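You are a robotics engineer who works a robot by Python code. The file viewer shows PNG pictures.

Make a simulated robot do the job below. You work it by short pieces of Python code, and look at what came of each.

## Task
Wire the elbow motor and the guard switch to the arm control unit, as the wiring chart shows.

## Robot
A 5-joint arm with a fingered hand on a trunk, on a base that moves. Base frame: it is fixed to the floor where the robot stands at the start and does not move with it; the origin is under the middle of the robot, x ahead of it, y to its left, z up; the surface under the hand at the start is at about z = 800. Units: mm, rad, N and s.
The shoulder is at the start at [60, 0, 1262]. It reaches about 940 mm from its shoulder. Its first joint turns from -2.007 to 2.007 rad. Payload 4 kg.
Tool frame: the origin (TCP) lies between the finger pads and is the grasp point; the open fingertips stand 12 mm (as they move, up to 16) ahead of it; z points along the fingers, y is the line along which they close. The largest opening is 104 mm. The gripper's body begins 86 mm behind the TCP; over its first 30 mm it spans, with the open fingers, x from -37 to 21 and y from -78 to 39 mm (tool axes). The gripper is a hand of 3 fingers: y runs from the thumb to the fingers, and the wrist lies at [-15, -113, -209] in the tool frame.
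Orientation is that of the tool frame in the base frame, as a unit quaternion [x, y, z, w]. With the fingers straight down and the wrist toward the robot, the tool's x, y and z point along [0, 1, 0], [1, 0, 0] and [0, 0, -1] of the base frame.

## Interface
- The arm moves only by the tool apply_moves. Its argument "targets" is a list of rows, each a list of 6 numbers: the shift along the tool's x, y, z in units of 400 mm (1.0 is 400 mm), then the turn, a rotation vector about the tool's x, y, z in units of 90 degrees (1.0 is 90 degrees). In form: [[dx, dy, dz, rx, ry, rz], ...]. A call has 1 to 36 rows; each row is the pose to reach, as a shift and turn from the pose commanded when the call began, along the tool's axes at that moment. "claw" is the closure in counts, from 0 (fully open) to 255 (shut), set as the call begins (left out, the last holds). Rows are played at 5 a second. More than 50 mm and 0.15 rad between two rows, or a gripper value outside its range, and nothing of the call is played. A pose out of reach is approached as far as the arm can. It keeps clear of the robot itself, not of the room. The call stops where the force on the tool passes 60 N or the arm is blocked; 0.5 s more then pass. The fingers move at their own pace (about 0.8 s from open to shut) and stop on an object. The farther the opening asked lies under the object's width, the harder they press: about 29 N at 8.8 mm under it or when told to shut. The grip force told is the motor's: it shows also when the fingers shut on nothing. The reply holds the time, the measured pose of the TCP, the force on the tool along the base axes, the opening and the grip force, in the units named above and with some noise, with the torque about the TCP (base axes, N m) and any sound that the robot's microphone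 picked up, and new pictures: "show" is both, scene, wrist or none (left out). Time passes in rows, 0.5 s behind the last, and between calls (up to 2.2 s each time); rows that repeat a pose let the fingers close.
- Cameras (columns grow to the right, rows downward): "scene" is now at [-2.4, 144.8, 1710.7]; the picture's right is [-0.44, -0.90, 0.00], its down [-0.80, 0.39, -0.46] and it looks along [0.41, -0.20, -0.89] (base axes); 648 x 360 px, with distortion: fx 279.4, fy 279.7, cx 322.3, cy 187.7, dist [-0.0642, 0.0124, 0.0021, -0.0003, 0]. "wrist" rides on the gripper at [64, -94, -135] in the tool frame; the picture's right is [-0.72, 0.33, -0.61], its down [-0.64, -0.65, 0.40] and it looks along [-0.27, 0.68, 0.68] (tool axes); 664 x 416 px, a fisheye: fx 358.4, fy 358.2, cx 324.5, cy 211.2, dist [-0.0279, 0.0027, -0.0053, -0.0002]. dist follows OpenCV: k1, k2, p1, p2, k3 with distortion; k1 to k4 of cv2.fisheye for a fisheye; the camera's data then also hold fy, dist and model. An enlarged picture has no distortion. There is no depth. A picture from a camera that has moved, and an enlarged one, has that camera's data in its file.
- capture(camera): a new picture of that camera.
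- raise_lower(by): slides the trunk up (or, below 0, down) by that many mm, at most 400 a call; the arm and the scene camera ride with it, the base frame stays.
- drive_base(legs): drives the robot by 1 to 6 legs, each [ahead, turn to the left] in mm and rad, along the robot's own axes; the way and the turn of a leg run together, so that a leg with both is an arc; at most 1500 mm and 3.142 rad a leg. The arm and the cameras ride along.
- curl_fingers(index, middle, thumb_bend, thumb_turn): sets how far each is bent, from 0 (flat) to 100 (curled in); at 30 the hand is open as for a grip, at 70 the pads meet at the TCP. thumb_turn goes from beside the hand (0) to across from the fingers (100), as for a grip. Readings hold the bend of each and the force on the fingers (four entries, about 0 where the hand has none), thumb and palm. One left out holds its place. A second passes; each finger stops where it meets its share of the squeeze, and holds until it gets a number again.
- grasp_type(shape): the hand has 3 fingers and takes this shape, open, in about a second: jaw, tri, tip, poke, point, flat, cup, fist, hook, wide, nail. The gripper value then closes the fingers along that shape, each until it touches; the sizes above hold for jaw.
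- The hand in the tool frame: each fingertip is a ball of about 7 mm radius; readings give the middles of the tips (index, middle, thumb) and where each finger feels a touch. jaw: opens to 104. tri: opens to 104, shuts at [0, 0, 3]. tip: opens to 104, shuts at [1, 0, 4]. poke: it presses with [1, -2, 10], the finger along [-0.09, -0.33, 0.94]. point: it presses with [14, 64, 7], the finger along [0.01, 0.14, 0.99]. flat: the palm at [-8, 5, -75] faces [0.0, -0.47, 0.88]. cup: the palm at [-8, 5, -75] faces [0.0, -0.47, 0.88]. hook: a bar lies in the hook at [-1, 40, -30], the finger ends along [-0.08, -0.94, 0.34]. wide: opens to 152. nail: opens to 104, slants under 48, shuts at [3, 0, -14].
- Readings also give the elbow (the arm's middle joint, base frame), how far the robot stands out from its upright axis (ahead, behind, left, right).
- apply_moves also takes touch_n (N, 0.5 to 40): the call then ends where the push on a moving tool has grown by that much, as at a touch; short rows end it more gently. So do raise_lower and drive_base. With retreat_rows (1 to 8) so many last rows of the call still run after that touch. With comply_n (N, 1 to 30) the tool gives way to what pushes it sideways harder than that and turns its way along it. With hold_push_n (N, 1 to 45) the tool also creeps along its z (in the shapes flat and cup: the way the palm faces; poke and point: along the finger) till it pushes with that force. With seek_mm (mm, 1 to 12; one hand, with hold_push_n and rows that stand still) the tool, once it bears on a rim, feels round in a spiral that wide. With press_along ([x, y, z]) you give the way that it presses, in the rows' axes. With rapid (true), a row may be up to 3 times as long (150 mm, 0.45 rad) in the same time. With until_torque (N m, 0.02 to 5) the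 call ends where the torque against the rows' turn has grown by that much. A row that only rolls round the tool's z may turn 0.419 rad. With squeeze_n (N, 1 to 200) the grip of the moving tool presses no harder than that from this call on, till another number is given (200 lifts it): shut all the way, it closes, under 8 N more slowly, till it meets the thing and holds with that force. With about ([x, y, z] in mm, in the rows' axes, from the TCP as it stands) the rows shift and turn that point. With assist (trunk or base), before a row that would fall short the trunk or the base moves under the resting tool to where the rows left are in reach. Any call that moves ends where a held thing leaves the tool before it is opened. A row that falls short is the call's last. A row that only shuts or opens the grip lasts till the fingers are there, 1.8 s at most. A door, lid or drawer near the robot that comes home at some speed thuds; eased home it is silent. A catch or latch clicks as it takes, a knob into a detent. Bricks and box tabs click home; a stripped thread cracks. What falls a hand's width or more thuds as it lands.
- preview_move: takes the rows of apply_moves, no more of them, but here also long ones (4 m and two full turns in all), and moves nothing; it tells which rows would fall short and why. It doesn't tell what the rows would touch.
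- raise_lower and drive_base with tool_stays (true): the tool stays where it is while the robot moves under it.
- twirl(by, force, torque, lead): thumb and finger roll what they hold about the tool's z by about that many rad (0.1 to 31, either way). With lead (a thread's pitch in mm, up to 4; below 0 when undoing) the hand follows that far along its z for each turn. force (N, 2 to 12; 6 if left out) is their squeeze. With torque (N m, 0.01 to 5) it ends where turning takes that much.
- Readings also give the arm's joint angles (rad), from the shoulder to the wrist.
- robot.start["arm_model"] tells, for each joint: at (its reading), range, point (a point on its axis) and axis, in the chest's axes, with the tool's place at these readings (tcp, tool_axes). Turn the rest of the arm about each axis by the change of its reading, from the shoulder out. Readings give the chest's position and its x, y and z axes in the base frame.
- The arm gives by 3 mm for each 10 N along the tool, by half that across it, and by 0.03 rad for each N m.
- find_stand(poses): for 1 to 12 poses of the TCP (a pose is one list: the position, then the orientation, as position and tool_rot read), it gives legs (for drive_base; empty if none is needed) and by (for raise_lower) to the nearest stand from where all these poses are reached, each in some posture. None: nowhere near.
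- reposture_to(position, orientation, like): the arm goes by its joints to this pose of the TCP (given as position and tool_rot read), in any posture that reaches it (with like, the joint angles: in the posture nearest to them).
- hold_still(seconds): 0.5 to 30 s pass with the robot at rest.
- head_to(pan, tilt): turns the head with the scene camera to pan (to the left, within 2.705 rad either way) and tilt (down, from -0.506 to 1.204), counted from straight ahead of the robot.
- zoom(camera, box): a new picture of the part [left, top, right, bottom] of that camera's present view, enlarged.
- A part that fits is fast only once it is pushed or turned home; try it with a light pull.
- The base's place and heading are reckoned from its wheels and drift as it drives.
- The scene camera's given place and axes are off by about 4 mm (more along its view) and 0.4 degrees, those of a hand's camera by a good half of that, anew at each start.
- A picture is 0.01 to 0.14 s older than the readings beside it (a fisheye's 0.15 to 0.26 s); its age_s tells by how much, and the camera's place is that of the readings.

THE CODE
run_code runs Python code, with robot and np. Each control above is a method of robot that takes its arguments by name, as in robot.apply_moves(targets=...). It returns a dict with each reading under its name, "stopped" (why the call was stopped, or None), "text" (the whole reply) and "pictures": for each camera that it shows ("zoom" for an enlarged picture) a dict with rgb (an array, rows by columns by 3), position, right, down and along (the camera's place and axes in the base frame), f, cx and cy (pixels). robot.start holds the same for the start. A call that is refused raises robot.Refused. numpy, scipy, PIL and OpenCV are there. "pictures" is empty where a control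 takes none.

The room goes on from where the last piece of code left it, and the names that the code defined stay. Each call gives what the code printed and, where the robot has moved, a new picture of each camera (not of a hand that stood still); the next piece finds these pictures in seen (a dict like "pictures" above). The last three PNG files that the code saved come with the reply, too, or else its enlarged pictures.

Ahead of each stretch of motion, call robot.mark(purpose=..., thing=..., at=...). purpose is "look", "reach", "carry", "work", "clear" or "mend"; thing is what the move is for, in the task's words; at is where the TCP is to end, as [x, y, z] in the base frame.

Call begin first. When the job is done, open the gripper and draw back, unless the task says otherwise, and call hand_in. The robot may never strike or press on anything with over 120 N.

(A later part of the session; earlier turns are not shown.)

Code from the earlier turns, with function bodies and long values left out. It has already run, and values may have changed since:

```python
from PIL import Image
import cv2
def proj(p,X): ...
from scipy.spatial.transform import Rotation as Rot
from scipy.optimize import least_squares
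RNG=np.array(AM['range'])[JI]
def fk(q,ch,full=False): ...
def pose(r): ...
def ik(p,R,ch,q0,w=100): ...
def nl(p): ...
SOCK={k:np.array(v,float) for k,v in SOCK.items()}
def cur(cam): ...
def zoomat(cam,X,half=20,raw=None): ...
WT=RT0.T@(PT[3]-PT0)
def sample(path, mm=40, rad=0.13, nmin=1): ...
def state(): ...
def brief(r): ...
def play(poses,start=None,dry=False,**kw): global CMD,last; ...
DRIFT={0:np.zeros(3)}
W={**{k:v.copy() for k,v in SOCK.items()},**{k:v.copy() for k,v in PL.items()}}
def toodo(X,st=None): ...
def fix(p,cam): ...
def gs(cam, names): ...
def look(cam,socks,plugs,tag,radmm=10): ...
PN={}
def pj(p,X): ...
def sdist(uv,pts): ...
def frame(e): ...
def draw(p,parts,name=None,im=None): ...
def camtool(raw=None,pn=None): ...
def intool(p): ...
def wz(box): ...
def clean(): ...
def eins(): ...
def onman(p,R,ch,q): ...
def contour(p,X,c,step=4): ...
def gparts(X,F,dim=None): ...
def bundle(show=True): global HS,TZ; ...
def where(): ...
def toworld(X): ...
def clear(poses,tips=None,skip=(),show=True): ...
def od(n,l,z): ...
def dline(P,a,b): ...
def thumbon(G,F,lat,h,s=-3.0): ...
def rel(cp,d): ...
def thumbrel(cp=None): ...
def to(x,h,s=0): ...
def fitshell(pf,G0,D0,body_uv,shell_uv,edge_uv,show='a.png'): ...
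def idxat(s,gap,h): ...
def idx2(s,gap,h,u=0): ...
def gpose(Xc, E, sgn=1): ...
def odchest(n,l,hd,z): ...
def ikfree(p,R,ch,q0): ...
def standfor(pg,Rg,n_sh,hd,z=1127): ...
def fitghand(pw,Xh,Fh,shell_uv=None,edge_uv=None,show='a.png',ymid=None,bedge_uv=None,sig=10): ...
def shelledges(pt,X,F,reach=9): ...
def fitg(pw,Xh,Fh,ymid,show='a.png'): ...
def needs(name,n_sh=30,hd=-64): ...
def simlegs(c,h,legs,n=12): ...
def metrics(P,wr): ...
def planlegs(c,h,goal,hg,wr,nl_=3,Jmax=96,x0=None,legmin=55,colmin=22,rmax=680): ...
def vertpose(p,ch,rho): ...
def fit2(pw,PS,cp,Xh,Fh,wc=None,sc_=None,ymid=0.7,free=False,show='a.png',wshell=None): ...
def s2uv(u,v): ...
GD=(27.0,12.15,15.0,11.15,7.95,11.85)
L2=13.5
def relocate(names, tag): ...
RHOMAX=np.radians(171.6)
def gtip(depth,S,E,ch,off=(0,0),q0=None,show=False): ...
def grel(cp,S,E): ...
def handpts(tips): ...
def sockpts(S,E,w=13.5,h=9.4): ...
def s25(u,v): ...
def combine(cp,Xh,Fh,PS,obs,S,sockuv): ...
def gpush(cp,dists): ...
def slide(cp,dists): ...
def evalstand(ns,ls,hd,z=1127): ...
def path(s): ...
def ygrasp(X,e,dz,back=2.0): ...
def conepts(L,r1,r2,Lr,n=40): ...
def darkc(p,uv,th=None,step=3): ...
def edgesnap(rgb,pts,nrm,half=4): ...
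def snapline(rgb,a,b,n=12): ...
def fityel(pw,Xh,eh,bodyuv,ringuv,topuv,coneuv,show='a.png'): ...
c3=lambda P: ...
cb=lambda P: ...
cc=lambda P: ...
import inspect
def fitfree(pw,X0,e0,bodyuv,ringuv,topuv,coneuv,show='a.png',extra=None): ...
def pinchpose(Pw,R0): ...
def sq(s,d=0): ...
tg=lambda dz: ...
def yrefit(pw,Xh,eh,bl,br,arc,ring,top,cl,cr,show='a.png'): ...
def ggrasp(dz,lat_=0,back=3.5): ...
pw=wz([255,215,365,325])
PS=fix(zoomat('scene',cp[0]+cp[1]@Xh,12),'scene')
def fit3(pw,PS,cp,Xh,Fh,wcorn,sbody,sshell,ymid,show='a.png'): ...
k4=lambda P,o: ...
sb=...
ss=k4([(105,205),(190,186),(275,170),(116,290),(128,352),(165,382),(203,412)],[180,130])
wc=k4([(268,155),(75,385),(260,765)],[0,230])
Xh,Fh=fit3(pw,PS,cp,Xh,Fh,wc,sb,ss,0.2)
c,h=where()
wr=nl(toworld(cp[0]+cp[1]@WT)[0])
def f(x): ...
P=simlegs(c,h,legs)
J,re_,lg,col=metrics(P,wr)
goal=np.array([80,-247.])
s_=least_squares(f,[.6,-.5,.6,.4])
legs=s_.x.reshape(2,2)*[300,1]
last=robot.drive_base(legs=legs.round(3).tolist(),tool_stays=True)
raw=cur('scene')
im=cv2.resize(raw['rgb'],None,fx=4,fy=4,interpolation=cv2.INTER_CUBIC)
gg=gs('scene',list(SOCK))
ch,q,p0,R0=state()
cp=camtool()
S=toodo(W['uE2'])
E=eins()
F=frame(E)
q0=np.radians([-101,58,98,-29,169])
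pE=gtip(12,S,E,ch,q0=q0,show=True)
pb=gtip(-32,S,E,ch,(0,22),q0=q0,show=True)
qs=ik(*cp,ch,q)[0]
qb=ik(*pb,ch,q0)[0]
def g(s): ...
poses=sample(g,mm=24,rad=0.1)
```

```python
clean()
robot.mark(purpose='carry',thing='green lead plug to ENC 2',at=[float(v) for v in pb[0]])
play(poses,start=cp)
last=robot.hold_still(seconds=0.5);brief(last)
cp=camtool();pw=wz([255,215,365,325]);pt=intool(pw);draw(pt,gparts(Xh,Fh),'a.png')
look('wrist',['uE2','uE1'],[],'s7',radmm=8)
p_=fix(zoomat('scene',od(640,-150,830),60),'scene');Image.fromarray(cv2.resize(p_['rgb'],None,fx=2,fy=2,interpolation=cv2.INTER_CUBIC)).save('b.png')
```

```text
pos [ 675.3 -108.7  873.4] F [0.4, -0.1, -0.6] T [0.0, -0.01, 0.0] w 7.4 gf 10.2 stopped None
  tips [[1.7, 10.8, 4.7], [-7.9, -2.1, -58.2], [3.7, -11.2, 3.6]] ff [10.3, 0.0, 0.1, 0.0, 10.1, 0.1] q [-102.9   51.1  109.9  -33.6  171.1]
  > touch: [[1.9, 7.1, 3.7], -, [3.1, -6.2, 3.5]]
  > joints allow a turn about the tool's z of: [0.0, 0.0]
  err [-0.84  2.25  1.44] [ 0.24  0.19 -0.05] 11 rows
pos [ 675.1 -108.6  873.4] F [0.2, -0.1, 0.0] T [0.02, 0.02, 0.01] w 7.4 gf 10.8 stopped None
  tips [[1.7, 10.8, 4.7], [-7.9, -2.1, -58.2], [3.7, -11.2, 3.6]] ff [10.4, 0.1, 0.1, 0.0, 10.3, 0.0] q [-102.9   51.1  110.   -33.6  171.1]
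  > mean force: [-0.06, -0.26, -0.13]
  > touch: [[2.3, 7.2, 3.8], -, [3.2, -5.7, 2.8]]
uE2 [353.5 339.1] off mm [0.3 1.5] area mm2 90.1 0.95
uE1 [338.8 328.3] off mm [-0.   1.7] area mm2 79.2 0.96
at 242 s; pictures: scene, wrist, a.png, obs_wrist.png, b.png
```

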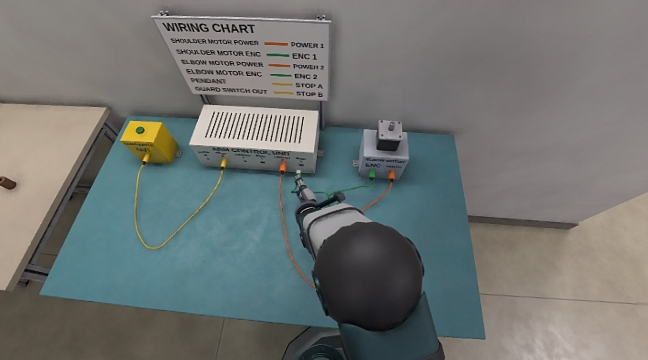

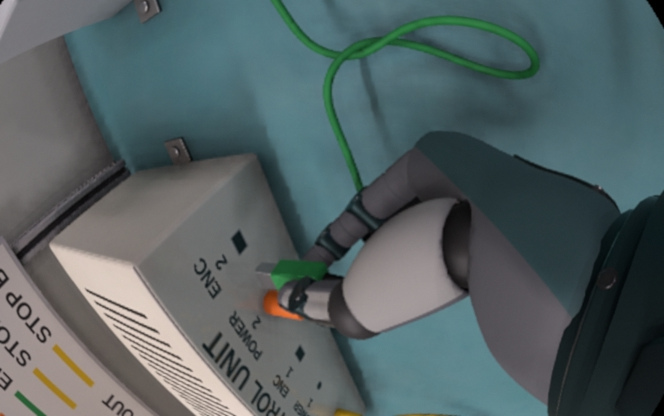

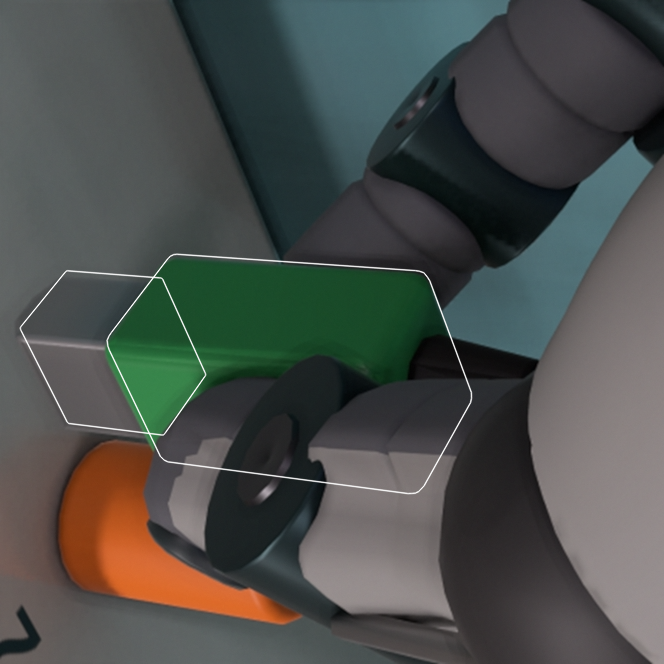

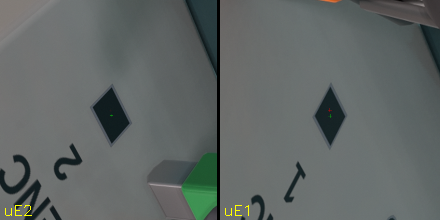

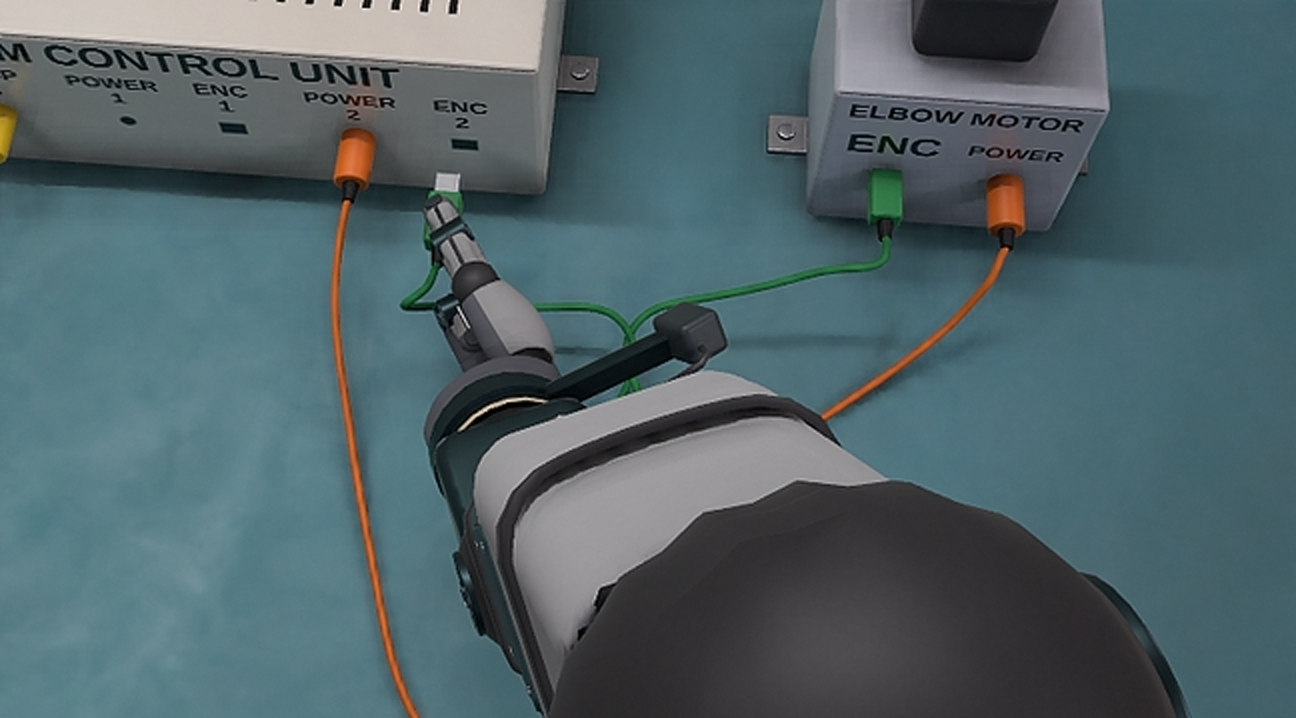

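```python
clean();bundle(False);tp=np.array(last['fingertips'])
Xh,Fh=fitg(pw,Xh,Fh,0.4,None)
ch,q,p0,R0=state();cp=camtool(pn=PN['s7']);S=toodo(W['uE2']);grel(cp,S,E)
poses=[gtip(d_,S,E,ch,(0,z_),q0=q0) for d_,z_ in((-27,17),(-22,8),(-16,2),(-11,0))];gtip(-11,S,E,ch,q0=q0,show=True);clear(poses)
play(poses,start=cp);c0=poses[-1]
last=robot.hold_still(seconds=0.5);brief(last)
look('wrist',['uE2'],[],'s7b',radmm=8);look('scene',['uE2','uE1','uP1'],[],'s7b',radmm=6);bundle(False);S=toodo(W['uE2'])
cp=camtool(pn=PN['s7b']);pw=wz([215,205,345,335]);Xh,Fh=fitg(pw,Xh,Fh,0.4,'a.png');grel(cp,S,E)
PS=fix(zoomat('scene',S-E*15,10),'scene');im=draw(PS,gparts(cp[0]+cp[1]@Xh,cp[1]@Fh)+[sockpts(S,E,13,8.9)]);Image.fromarray(cv2.resize(im[:,140:500],None,fx=3,fy=3,interpolation=cv2.INTER_CUBIC)).save('b.png')
```

```text
Xh [ 3.83 -0.82  3.62] t 62.26 nose toward +y 3.35 roll 8.98 twist 9.51 tip [15.68  0.67 26.16] cost 26.0
tip rel [-34.78   0.92  24.6 ] roll,pitch,yaw [2.4  0.81 1.86]
depth -11 q [-101.9    56.33  103.84  -32.5   169.56] roll,pitch,yaw err [1.17 0.51 1.9 ]
{'unit': (25.3, 3, 0), 'table': (7.4, 3, 20), 'oU': (37.2, 3, 1)}
pos [ 699.  -112.7  848.5] F [0.0, -0.3, -0.9] T [-0.01, 0.0, -0.01] w 7.4 gf 10.7 stopped None
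  tips [[1.7, 10.8, 4.7], [-7.9, -2.1, -58.2], [3.7, -11.2, 3.6]] ff [10.4, 0.0, 0.1, 0.0, 10.2, 0.0] q [-101.8   56.4  103.5  -32.2  169.2]
  > touch: [[2.1, 7.3, 4.0], -, [3.0, -6.2, 3.3]]
  > joints allow a turn about the tool's z of: [0.0, 0.0]
  err [ 1.06 -0.66 -0.23] [-0.24 -0.03  0.02] 4 rows
pos [ 698.8 -112.8  848.5] F [0.2, -0.4, -0.2] T [0.01, -0.03, 0.05] w 7.4 gf 10.2 stopped None
  tips [[1.7, 10.8, 4.7], [-7.9, -2.1, -58.2], [3.7, -11.2, 3.6]] ff [10.5, 0.0, 0.1, 0.0, 10.2, 0.0] q [-101.8   56.4  103.5  -32.2  169.2]
  > mean force: [-0.23, 0.28, -0.16]
  > touch: [[1.8, 7.2, 4.0], -, [2.9, -6.3, 3.0]]
uE2 [360.8 304.8] off mm [ 0.7 -0.7] area mm2 87.2 0.95
uE2 [328.1 179.7] off mm [ 0.1 -0. ] area mm2 67.6 0.96
uE1 [321.8 183.4] off mm [0.1 0.1] area mm2 68.1 0.96
uP1 [327.6 182. ] off mm [0.1 0.3] area mm2 26.7 1.0
Xh [ 3.91 -0.7   4.08] t 64.04 nose toward +y 5.72 roll 15.11 twist 16.12 tip [15.02  1.85 26.89] cost 104.0
tip rel [-9.99  0.69 -1.3 ] roll,pitch,yaw [6.9  3.31 3.15]
at 244 s; pictures: scene, wrist, obs_scene.png, a.png, b.png
```

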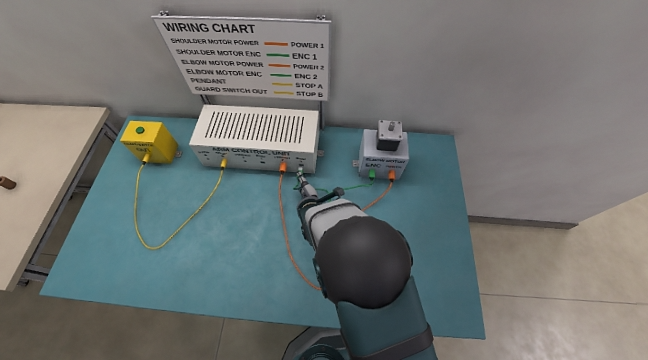

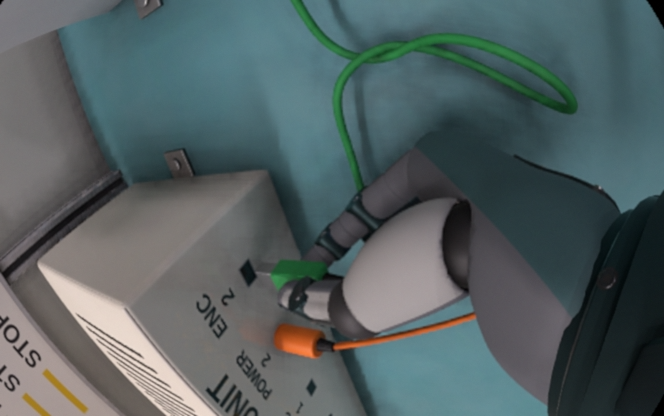

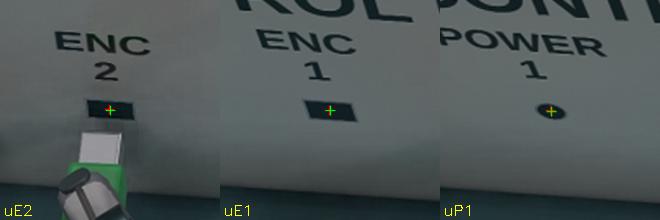

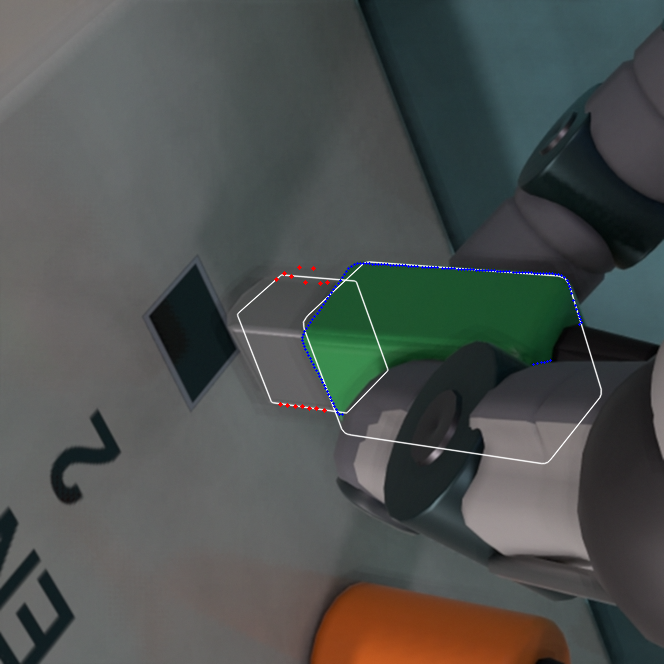

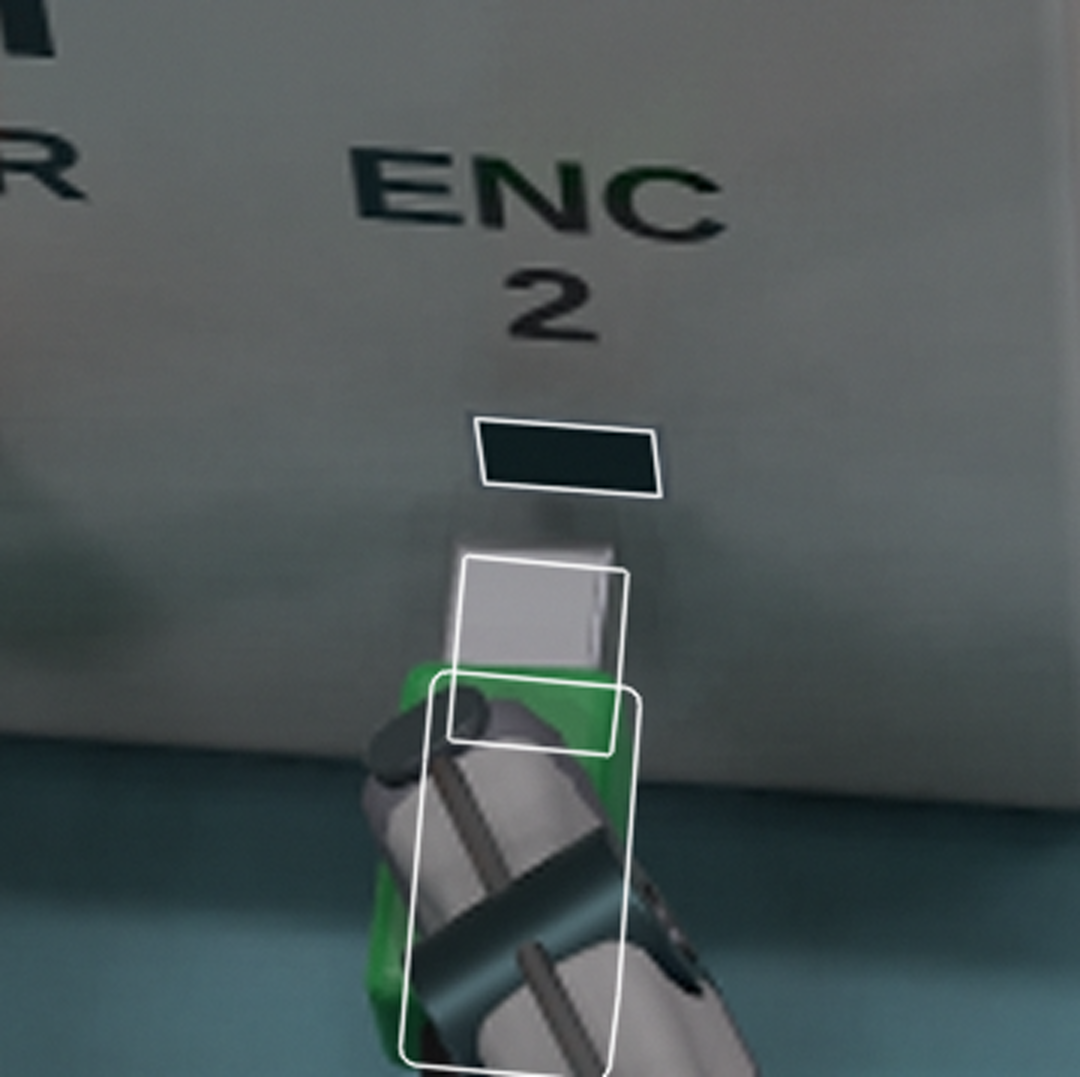

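```python
clean()
im=pw['rgb'][230:450,130:400].astype(float);im=np.clip((im-20)*2.0,0,255).astype(np.uint8)
Image.fromarray(cv2.resize(im,None,fx=4,fy=4,interpolation=cv2.INTER_CUBIC)).save('a.png')
PS=fix(zoomat('scene',S-E*19,11),'scene');print(PS['rgb'].shape)
Image.fromarray(cv2.resize(PS['rgb'][80:359,240:400],None,fx=4,fy=4,interpolation=cv2.INTER_CUBIC)).save('b.png')
```

```text
(359, 648, 3)
at 244 s; pictures: a.png, b.png
```

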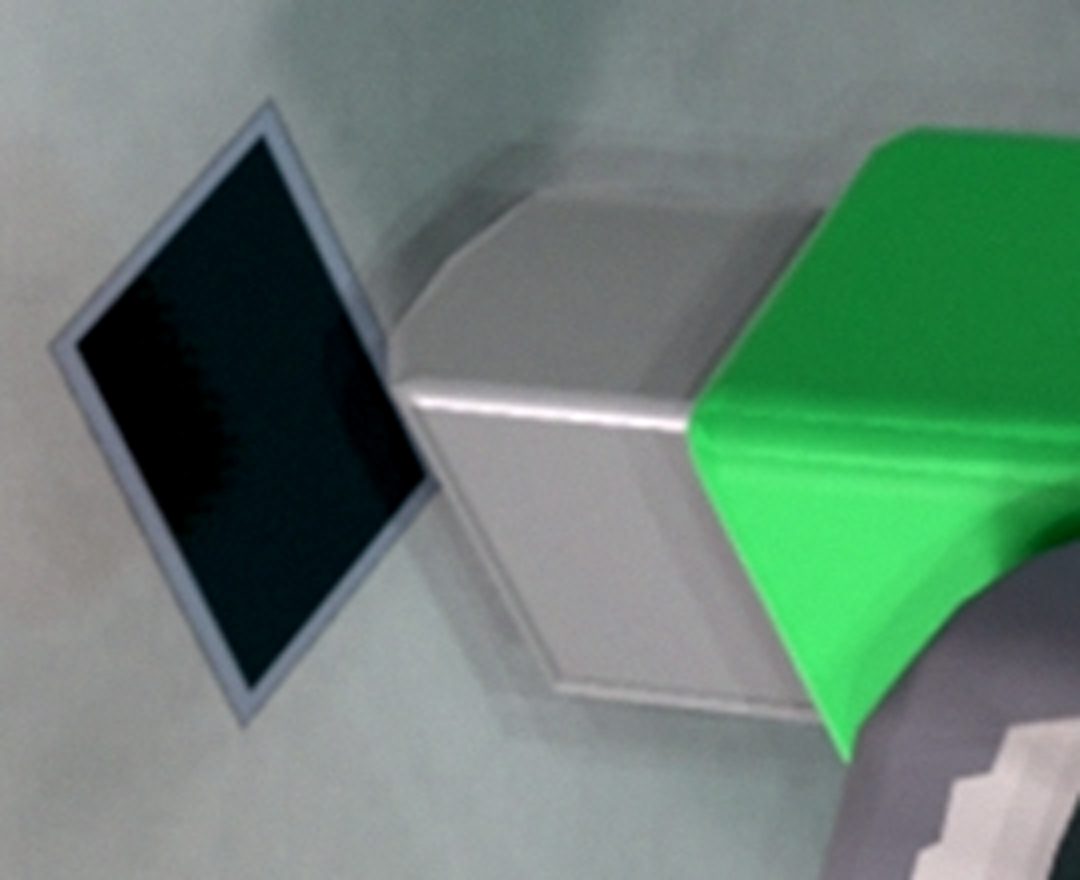

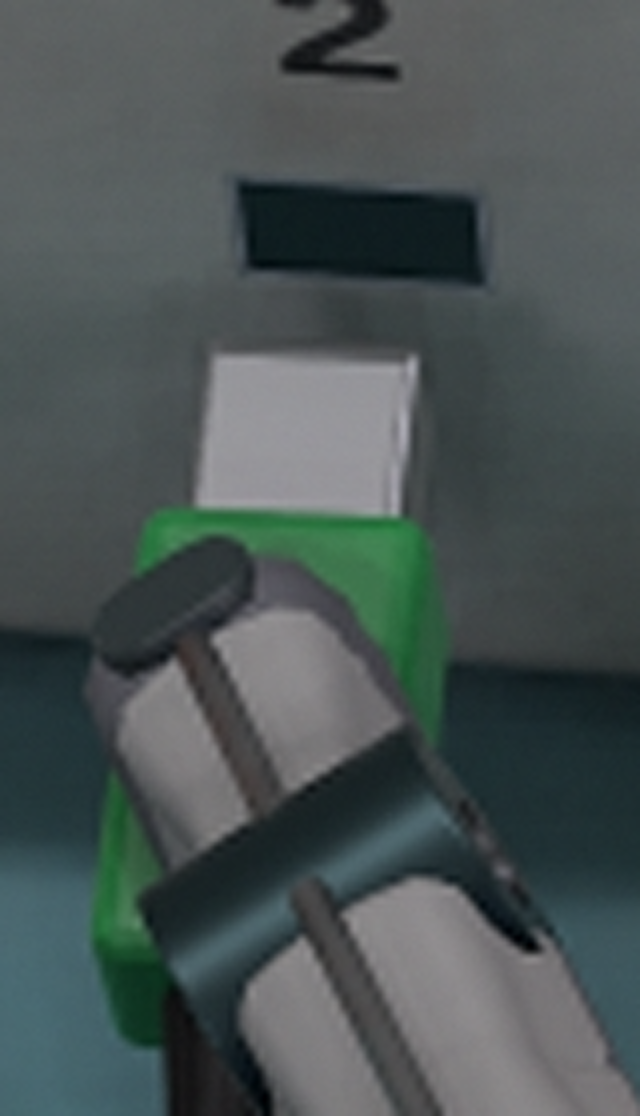

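```python
clean()
def relfit(pw,PS,cp,Xh,Fh,wsock,wcorn,wshell,ssock,scorn,sbody,show='a.png'):
    pt=intool(pw);cw,s=contour(pt,Xh,'g',3);s2=PS['f']/np.linalg.norm(S-PS['position'])
    def un(x):
        X=x[:3];Fx=Rot.from_rotvec(np.radians(x[3:6])).as_matrix()@Fh
        return X,Fx,(cp[0]+x[6:9],Rot.from_rotvec(np.radians(x[9:12])).as_matrix()@cp[1])
    cor=lambda X,F_:np.array([[GD[0]/2+GD[3],a*GD[4]/2,b*GD[5]/2] for a in(-1,1) for b in(-1,1)])@F_.T+X
    SKW=lambda x:sockpts(S,E,13+x[14],8.9+x[15])
    x0=np.r_[Xh,np.zeros(13)]
    near=lambda P,U:[np.linalg.norm(P-u,axis=1).argmin() for u in U]
    iw=near(pj(pt,cor(Xh,Fh)),wcorn);iws=near(pj(pt,(SKW(x0)-cp[0])@cp[1]),wsock);iss=near(pj(PS,SKW(x0)),ssock);isc=near(pj(PS,cor(Xh,Fh)@cp[1].T+cp[0]),scorn)
    def f(x,k=0.15):
        X,Fx,c=un(x);B,Sh=gparts(X,Fx);d=sdist(pj(pt,B),cw)/s
        r=[np.sign(d)*np.sqrt(np.log1p((d/k)**2))*0.5,[(X[1]-0.2)/0.8],x[3:6]/10,x[6:9]/1.2,x[9:12]/0.2,x[12:14]/1.0,x[14:16]/0.4]
        r.append(sdist(pj(pt,Sh),wshell)/s/0.12);r.append((pj(pt,cor(X,Fx)[iw])-wcorn).ravel()/s/0.2)
        r.append((pj(pt,(SKW(x)[iws]-c[0])@c[1])-wsock).ravel()/s/0.12)
        sh=x[12:14]*s2;r.append((pj(PS,SKW(x)[iss])+sh-ssock).ravel()/s2/0.15)
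        r.append((pj(PS,cor(X,Fx)[isc]@c[1].T+c[0])+sh-scorn).ravel()/s2/0.25)
        r.append(sdist(pj(PS,B@c[1].T+c[0])+sh,sbody)/s2/0.14)
        return np.concatenate(r)
    b=least_squares(lambda x:f(x,0.6),x0);b=least_squares(f,b.x);X,Fx,c=un(b.x)
    P2=dict(PS);P2['cx']+=b.x[12]*s2;P2['cy']+=b.x[13]*s2;im=draw(P2,gparts(c[0]+c[1]@X,c[1]@Fx)+[SKW(b.x)])
    Image.fromarray(np.hstack([draw(pt,gparts(X,Fx)+[(SKW(b.x)-c[0])@c[1]]),cv2.resize(im[:,144:503],(664,664),interpolation=cv2.INTER_CUBIC)])).save(show)
    e=Fx[:,0];print('Xh',X,'t',np.degrees(np.arctan2(e[2],e[0])).round(2),'nose+y',np.degrees(np.arcsin(e[1])).round(2),'roll',np.degrees(np.arcsin(Fx[1,2])).round(2),'pose fix',b.x[6:12],'rest',b.x[12:],'cost',b.cost.round(1));return X,Fx,c
ow=[130,230];osn=[240,80]
wsock=k4([(263,137),(78,347),(252,690),(428,470)],ow);wcorn=k4([(535,192),(398,395),(555,692)],ow);wshell=k4([(600,195),(700,201),(815,208),(620,699),(720,710),(815,722)],ow)
ssock=k4([(239,183),(478,198),(485,282),(247,268)],osn);scorn=k4([(210,350),(419,355)],osn)
sbody=k4([(148,517),(165,508),(280,511),(400,517),(421,527),(436,562),(449,630),(446,690),(440,750),(136,560),(108,790),(100,860),(92,930),(97,965),(118,1035),(135,1047),(160,1046)],osn)
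Xh0=np.array([3.5,0.2,4.8]);Fh0=Rot.from_rotvec([0,0,0]).as_matrix()@np.array([[0.48,0.14,0.866],[0.054,-0.99,0.13],[0.875,-0.015,-0.483]]);Fh0=Rot.from_matrix(Fh0).as_matrix()
Xh,Fh,cp=relfit(pw,PS,cp,Xh0,Fh0,wsock,wcorn,wshell,ssock,scorn,sbody);grel(cp,S,E)
for d_ in(-5,0,6,12):gtip(d_,S,E,ch,q0=q0,show=True)
```

```text
Xh [3.   0.76 5.72] t 59.97 nose+y 1.22 roll 2.89 pose fix [ 0.47  0.34 -0.11 -0.03  0.05 -0.23] rest [ 0.07 -0.03 -0.04  0.04] cost 58.7
tip rel [-8.44  0.84 -0.82] roll,pitch,yaw [-5.13 -1.86 -0.36]
depth -5 q [-101.86   56.6   103.    -32.16  171.6 ] roll,pitch,yaw err [-3.27 -1.42 -1.45]
depth 0 q [-101.7    56.95  101.98  -31.48  171.6 ] roll,pitch,yaw err [-3.27 -1.41 -1.62]
depth 6 q [-101.5    57.38  100.74  -30.67  171.6 ] roll,pitch,yaw err [-3.28 -1.4  -1.81]
depth 12 q [-101.32   57.82   99.49  -29.85  171.6 ] roll,pitch,yaw err [-3.28 -1.39 -2.  ]
at 244 s; pictures: a.png
```

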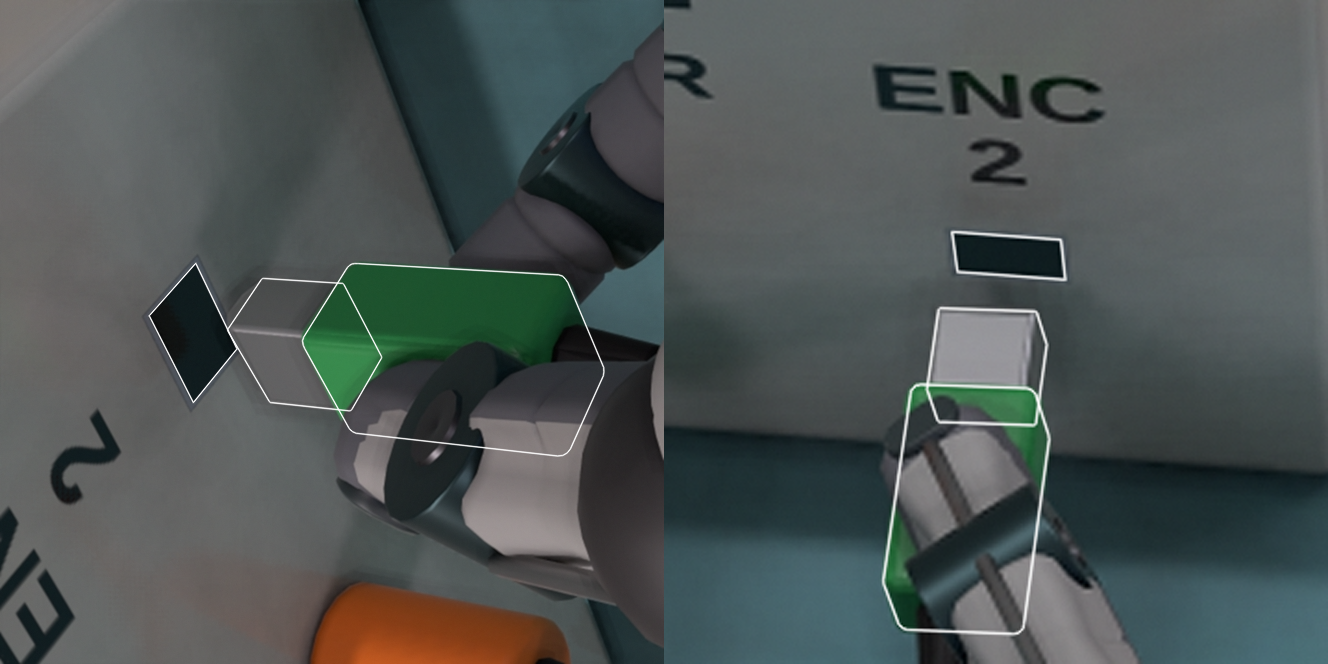

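```python
clean();ch,q,p0,R0=state()
poses=[gtip(d_,S,E,ch,q0=q0) for d_ in(-6,-4,-3,-1.5,0,2,4,6,8)];clear(poses)
robot.mark(purpose='work',thing='green lead plug into ENC 2',at=[float(v) for v in gtip(12,S,E,ch,q0=q0)[0]])
play(poses,start=cp,touch_n=4)
last=robot.hold_still(seconds=0.5);brief(last)
cp=camtool();grel(cp,S,E);grel(pose(last),S,E);print(np.array(last['ft_force'])@F)
pw=wz([215,205,345,335]);pt=intool(pw);draw(pt,gparts(Xh,Fh),'a.png')
PS=fix(zoomat('scene',S-E*12,11),'scene');Image.fromarray(cv2.resize(PS['rgb'][80:359,240:400],None,fx=4,fy=4,interpolation=cv2.INTER_CUBIC)).save('b.png')
```

```text
{'unit': (7.8, 8, 0), 'table': (8.2, 0, 20), 'oU': (37.3, 7, 1)}
pos [ 708.8 -111.6  848.5] F [-2.2, 0.5, 1.3] T [0.0, -0.01, -0.01] w 6.9 gf 9.7 stopped stopped in row 9: the force on the tool changed by as much as was asked; the commanded pose now lies on the row's line, as far along as the tool got
  tips [[1.7, 10.8, 4.7], [-7.9, -2.1, -58.2], [2.4, -10.8, 2.7]] ff [9.9, 0.0, 0.0, 0.0, 10.9, 0.1] q [-101.6   57.4  101.2  -31.4  171.2]
  > touch: [[2.1, 7.0, 4.4], -, [2.7, -5.9, 3.6]]
  > joints allow a turn about the tool's z of: [0.0, 0.0]
  > stopped in row 9: the force on the tool changed by as much as was asked; the commanded pose now lies on the row's line, as far along as the tool got
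  err [-6.61  1.86 -0.91] [-0.09 -0.3   0.34] 9 rows
pos [ 708.7 -111.6  848.5] F [-0.7, -0.2, 0.3] T [-0.03, -0.04, -0.02] w 6.9 gf 10.9 stopped None
  tips [[1.7, 10.8, 4.7], [-7.9, -2.1, -58.2], [2.4, -10.8, 2.7]] ff [10.1, 0.0, 0.1, 0.0, 10.7, 0.0] q [-101.6   57.4  101.2  -31.4  171.2]
  > mean force: [-0.98, -0.41, 0.53]
  > touch: [[3.3, 7.0, 3.7], -, [3.4, -5.7, 3.0]]
tip rel [ 3.78 -0.9   1.07] roll,pitch,yaw [-3.51 -1.91 -1.54]
tip rel [ 1.14  1.45 -0.76] roll,pitch,yaw [-3.4  -1.67 -1.5 ]
[-0.68 -0.26  0.3 ]
at 247 s; pictures: scene, wrist, a.png, b.png
```

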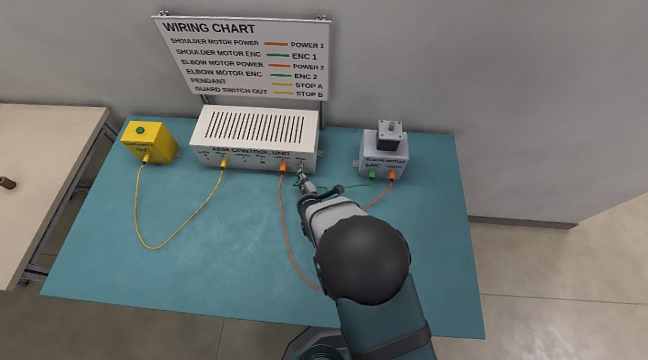

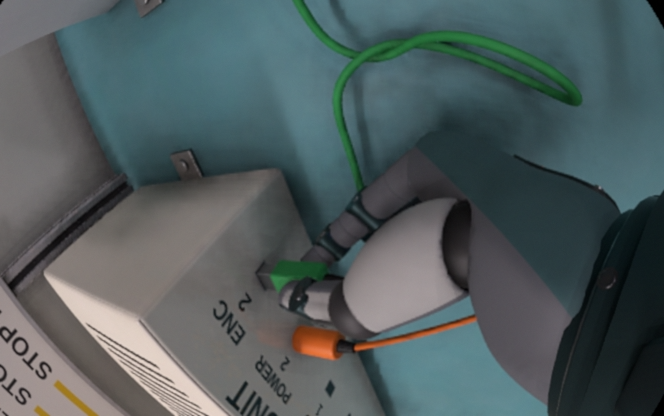

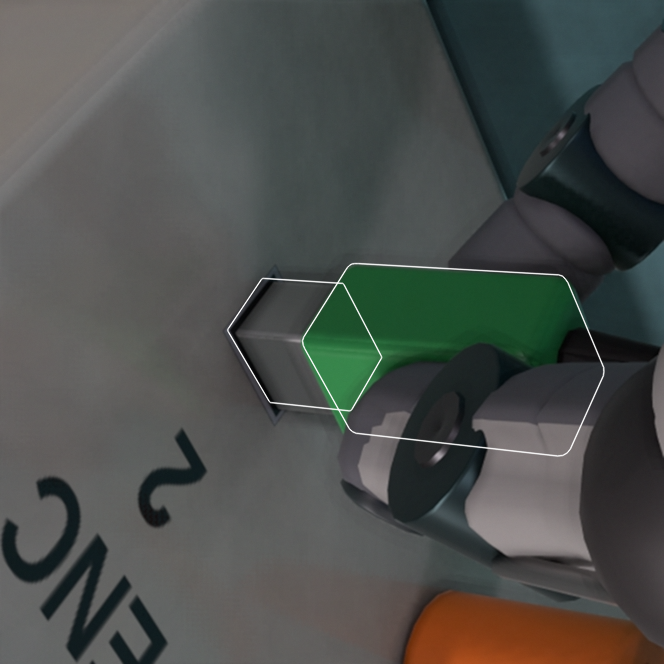

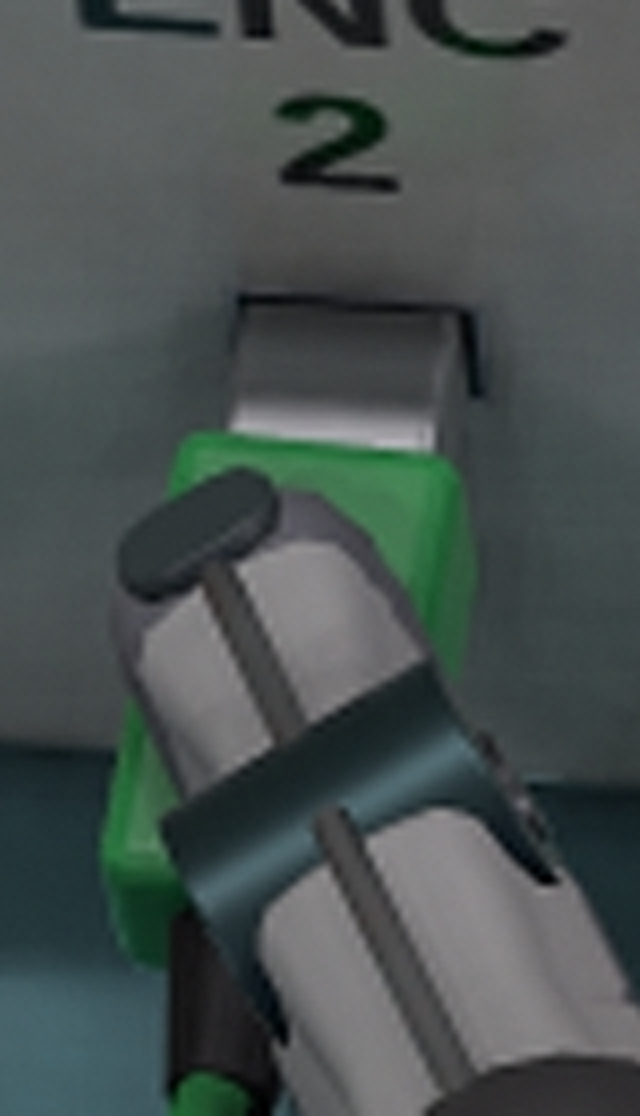

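```python
clean()
im=pw['rgb'][230:450,180:450].astype(float);im=np.clip((im-20)*2.0,0,255).astype(np.uint8)
Image.fromarray(cv2.resize(im,None,fx=4,fy=4,interpolation=cv2.INTER_CUBIC)).save('a.png')
```

```text
at 247 s; pictures: a.png
```

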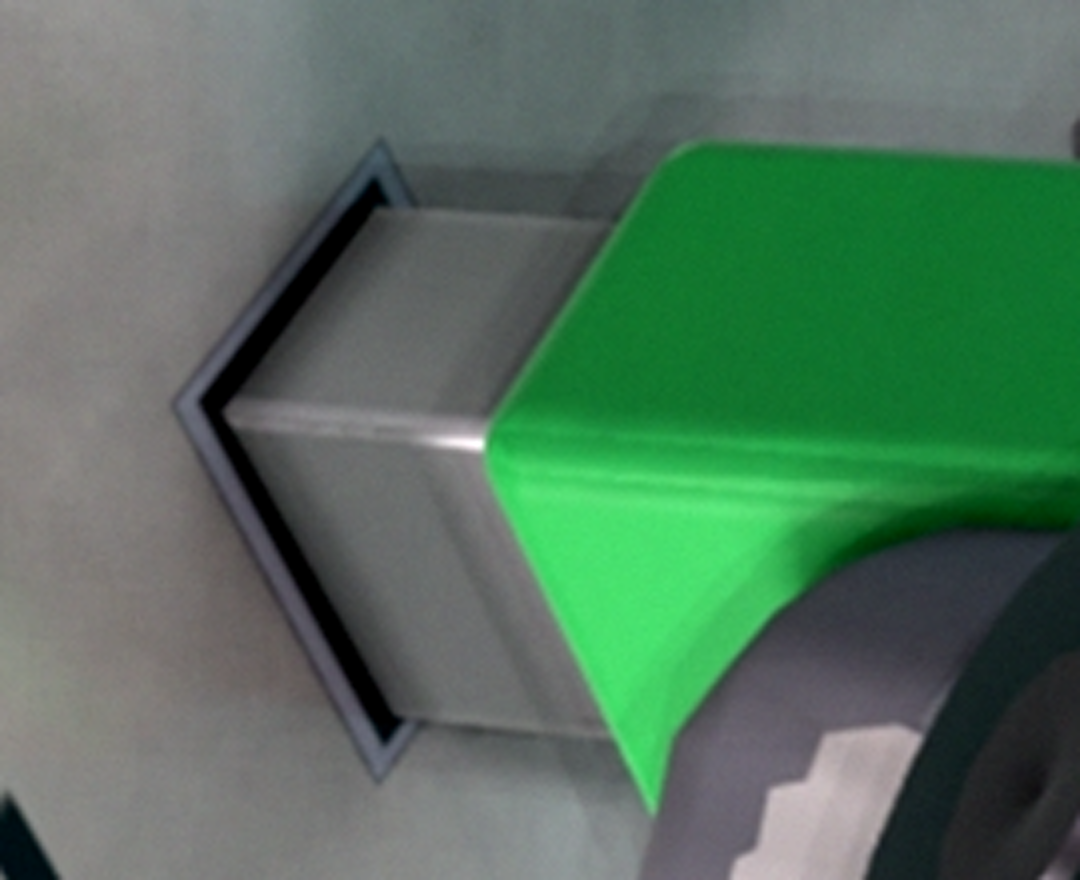

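```python
clean()
src_=inspect.getsource(relfit).replace('def relfit','def relfit2').replace("r.append((pj(pt,cor(X,Fx)[iw])-wcorn).ravel()/s/0.2)","Cw=cor(X,Fx)[iw]@c[1].T+c[0];ew=c[1]@Fx[:,0];Cw=Cw-np.outer((Cw-S)@E/(ew@E),ew);r.append((pj(pt,(Cw-c[0])@c[1])-wcorn).ravel()/s/0.2)").replace("        r.append((pj(PS,cor(X,Fx)[isc]@c[1].T+c[0])+sh-scorn).ravel()/s2/0.25)\n","")
exec(src_)
ow=[180,230]
wsock=k4([(378,178),(198,403),(382,745)],ow);wcorn=k4([(377,209),(222,414),(396,716)],ow);wshell=k4([(430,209),(520,213),(605,219),(430,720),(520,730),(608,740)],ow)
ssock=k4([(239,295),(478,310),(485,395)],osn)
sbody=k4([(181,442),(197,432),(310,442),(435,455),(456,468),(468,505),(478,575),(470,630),(460,680),(168,490),(126,710),(113,780),(102,845),(106,880),(126,952),(143,967),(165,968)],osn)
c2=pose(last);cm=((cp[0]+c2[0])/2,cp[1])
Xh,Fh,cp=relfit2(pw,PS,cm,Xh,Fh,wsock,wcorn,wshell,ssock,np.zeros((0,2)),sbody);grel(cp,S,E);print('centre',(cp[0]+cp[1]@Xh-S)@F)
```

```text
Xh [2.86 0.44 5.7 ] t 57.5 nose+y -1.0 roll 2.65 pose fix [ 0.99  0.33 -1.49 -0.16 -0.02 -0.09] rest [ 0.21  0.06 -0.1  -0.01] cost 54.9
tip rel [ 3.21 -0.19  0.16] roll,pitch,yaw [-3.89 -4.35 -3.91]
centre [-22.16   1.48  -1.83]
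at 247 s; pictures: a.png
```

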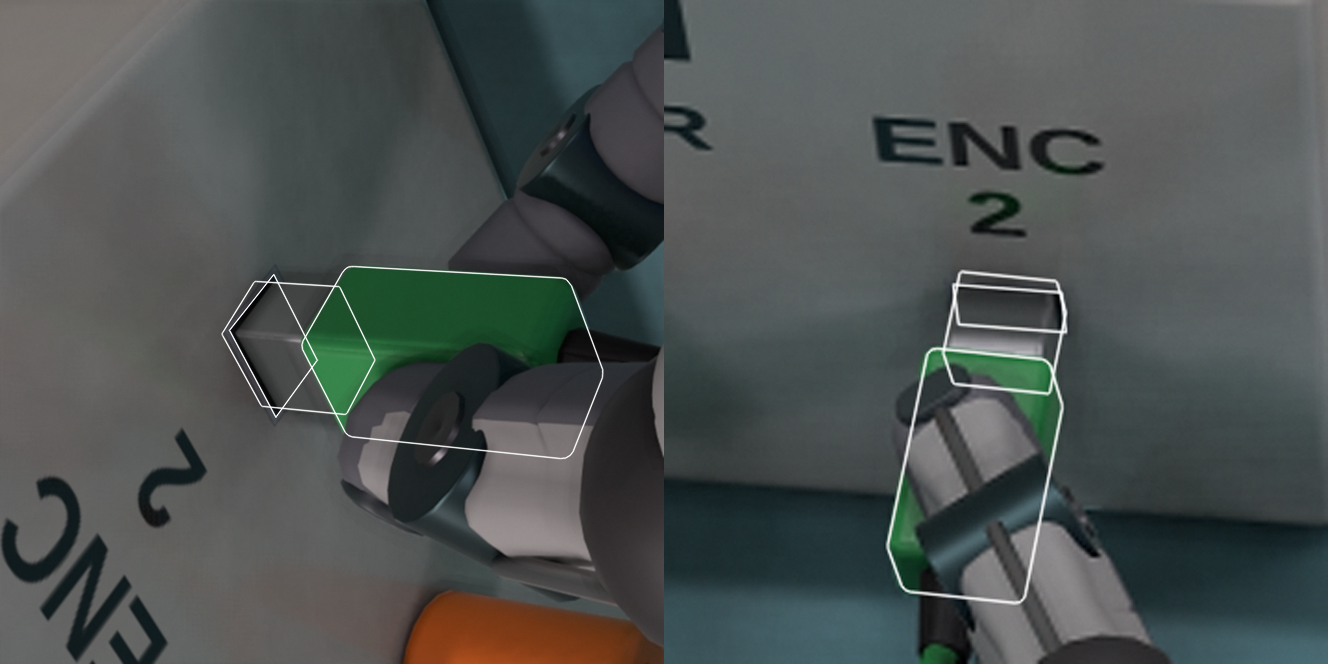

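```python
clean();ch,q,p0,R0=state()
def cpose(Xc,Rn):
    def f(q_):
        p_,R_=fk(q_,ch);return np.r_[(p_+R_@Xh-Xc)*5,np.degrees(Rot.from_matrix(R_@Rn.T).as_rotvec())]
    return fk(least_squares(f,q0,bounds=(RNG[:,0],np.r_[RNG[:4,1],RHOMAX])).x,ch)
X0=cp[0]+cp[1]@Xh
poses=[cpose(X0+F@v,cp[1]) for v in([0.7,-1.0,1.0],[2,-1.6,1.5],[4.5,-1.8,1.5],[7,-2.0,1.5],[9,-2.2,1.5],[11,-2.3,1.5])]
play(poses,start=cp,touch_n=16);c0=poses[-1]
cp=camtool();grel(cp,S,E);print(np.array(last['ft_force'])@F)
pw=wz([215,205,345,335]);pt=intool(pw);draw(pt,gparts(Xh,Fh),'a.png')
PS=fix(zoomat('scene',S-E*12,11),'scene');Image.fromarray(cv2.resize(PS['rgb'][80:359,240:400],None,fx=4,fy=4,interpolation=cv2.INTER_CUBIC)).save('b.png')
```

```text
pos [ 715.9 -115.4  849. ] F [-11.6, 0.3, -0.1] T [0.05, 0.02, -0.01] w 6.9 gf 11.7 stopped None
  tips [[1.7, 10.8, 4.7], [-7.9, -2.1, -58.2], [2.4, -10.8, 2.7]] ff [11.5, 0.0, 0.0, 0.0, 12.1, 0.0] q [-101.1   57.6  100.1  -30.   171.2]
  > touch: [[2.0, 7.0, 3.9], -, [2.2, -5.7, 2.5]]
  > joints allow a turn about the tool's z of: [0.0, 0.0]
  err [-5.73  0.45 -0.35] [0.2  0.57 0.01] 6 rows
tip rel [ 8.38 -4.87  1.78] roll,pitch,yaw [-3.9  -3.82 -4.33]
[-11.58  -0.78  -0.1 ]
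at 248 s; pictures: scene, wrist, a.png, b.png
```

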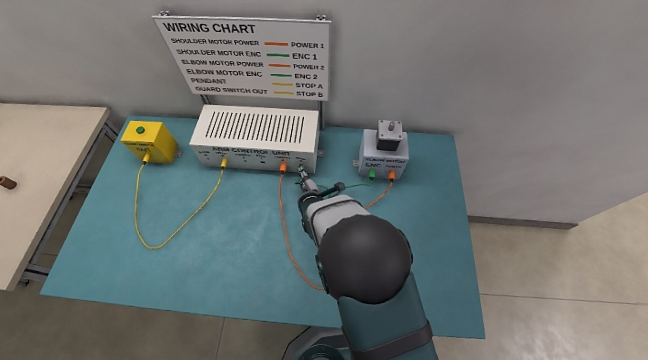

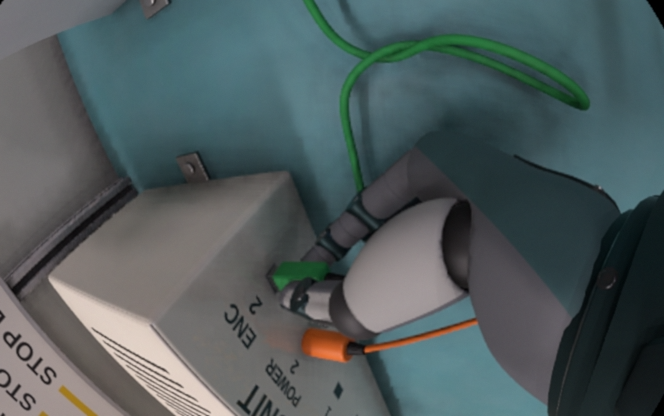

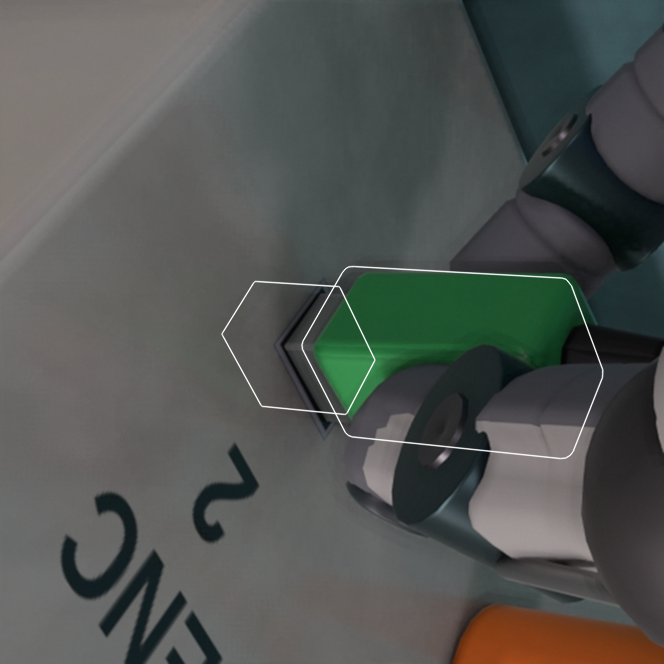

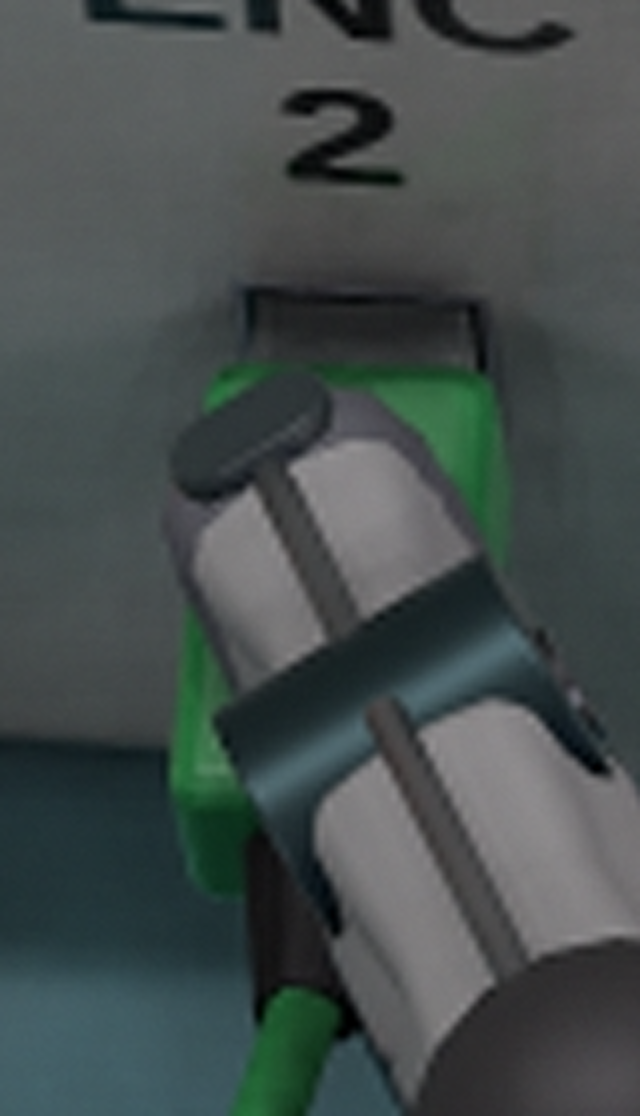

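```python
clean()
X0=c0[0]+c0[1]@Xh
poses=[cpose(X0+F@[d_,0.15*d_,0],c0[1]) for d_ in(2,4,6,7)]
play(poses,start=c0,touch_n=8);c0=poses[-1]
cp=camtool();grel(cp,S,E);print(np.array(last['ft_force'])@F)
pw=wz([215,205,345,335]);pt=intool(pw);draw(pt,gparts(Xh,Fh),'a.png')
PS=fix(zoomat('scene',S-E*12,11),'scene');Image.fromarray(cv2.resize(PS['rgb'][80:359,240:400],None,fx=4,fy=4,interpolation=cv2.INTER_CUBIC)).save('b.png')
```

```text
pos [ 725.6 -115.6  849.3] F [-7.2, 1.1, -0.7] T [0.01, 0.02, 0.0] w 2.3 gf 9.4 stopped None
  tips [[2.3, 8.1, 2.9], [-7.9, -2.1, -58.2], [1.8, -8.7, 3.7]] ff [9.3, 0.1, 0.0, 0.1, 9.0, 0.0] q [-100.9   58.3   98.2  -29.   171.1]
  > touch: [[2.1, 5.7, 2.9], -, [2.4, -6.4, 2.5]]
  > joints allow a turn about the tool's z of: [0.0, 0.0]
  err [-3.1  -0.16 -0.05] [ 0.18  0.43 -0.24] 4 rows
tip rel [17.76 -3.32  1.95] roll,pitch,yaw [-3.91 -4.05 -4.45]
[-7.27  0.43 -0.7 ]
at 250 s; pictures: scene, wrist, a.png, b.png
```

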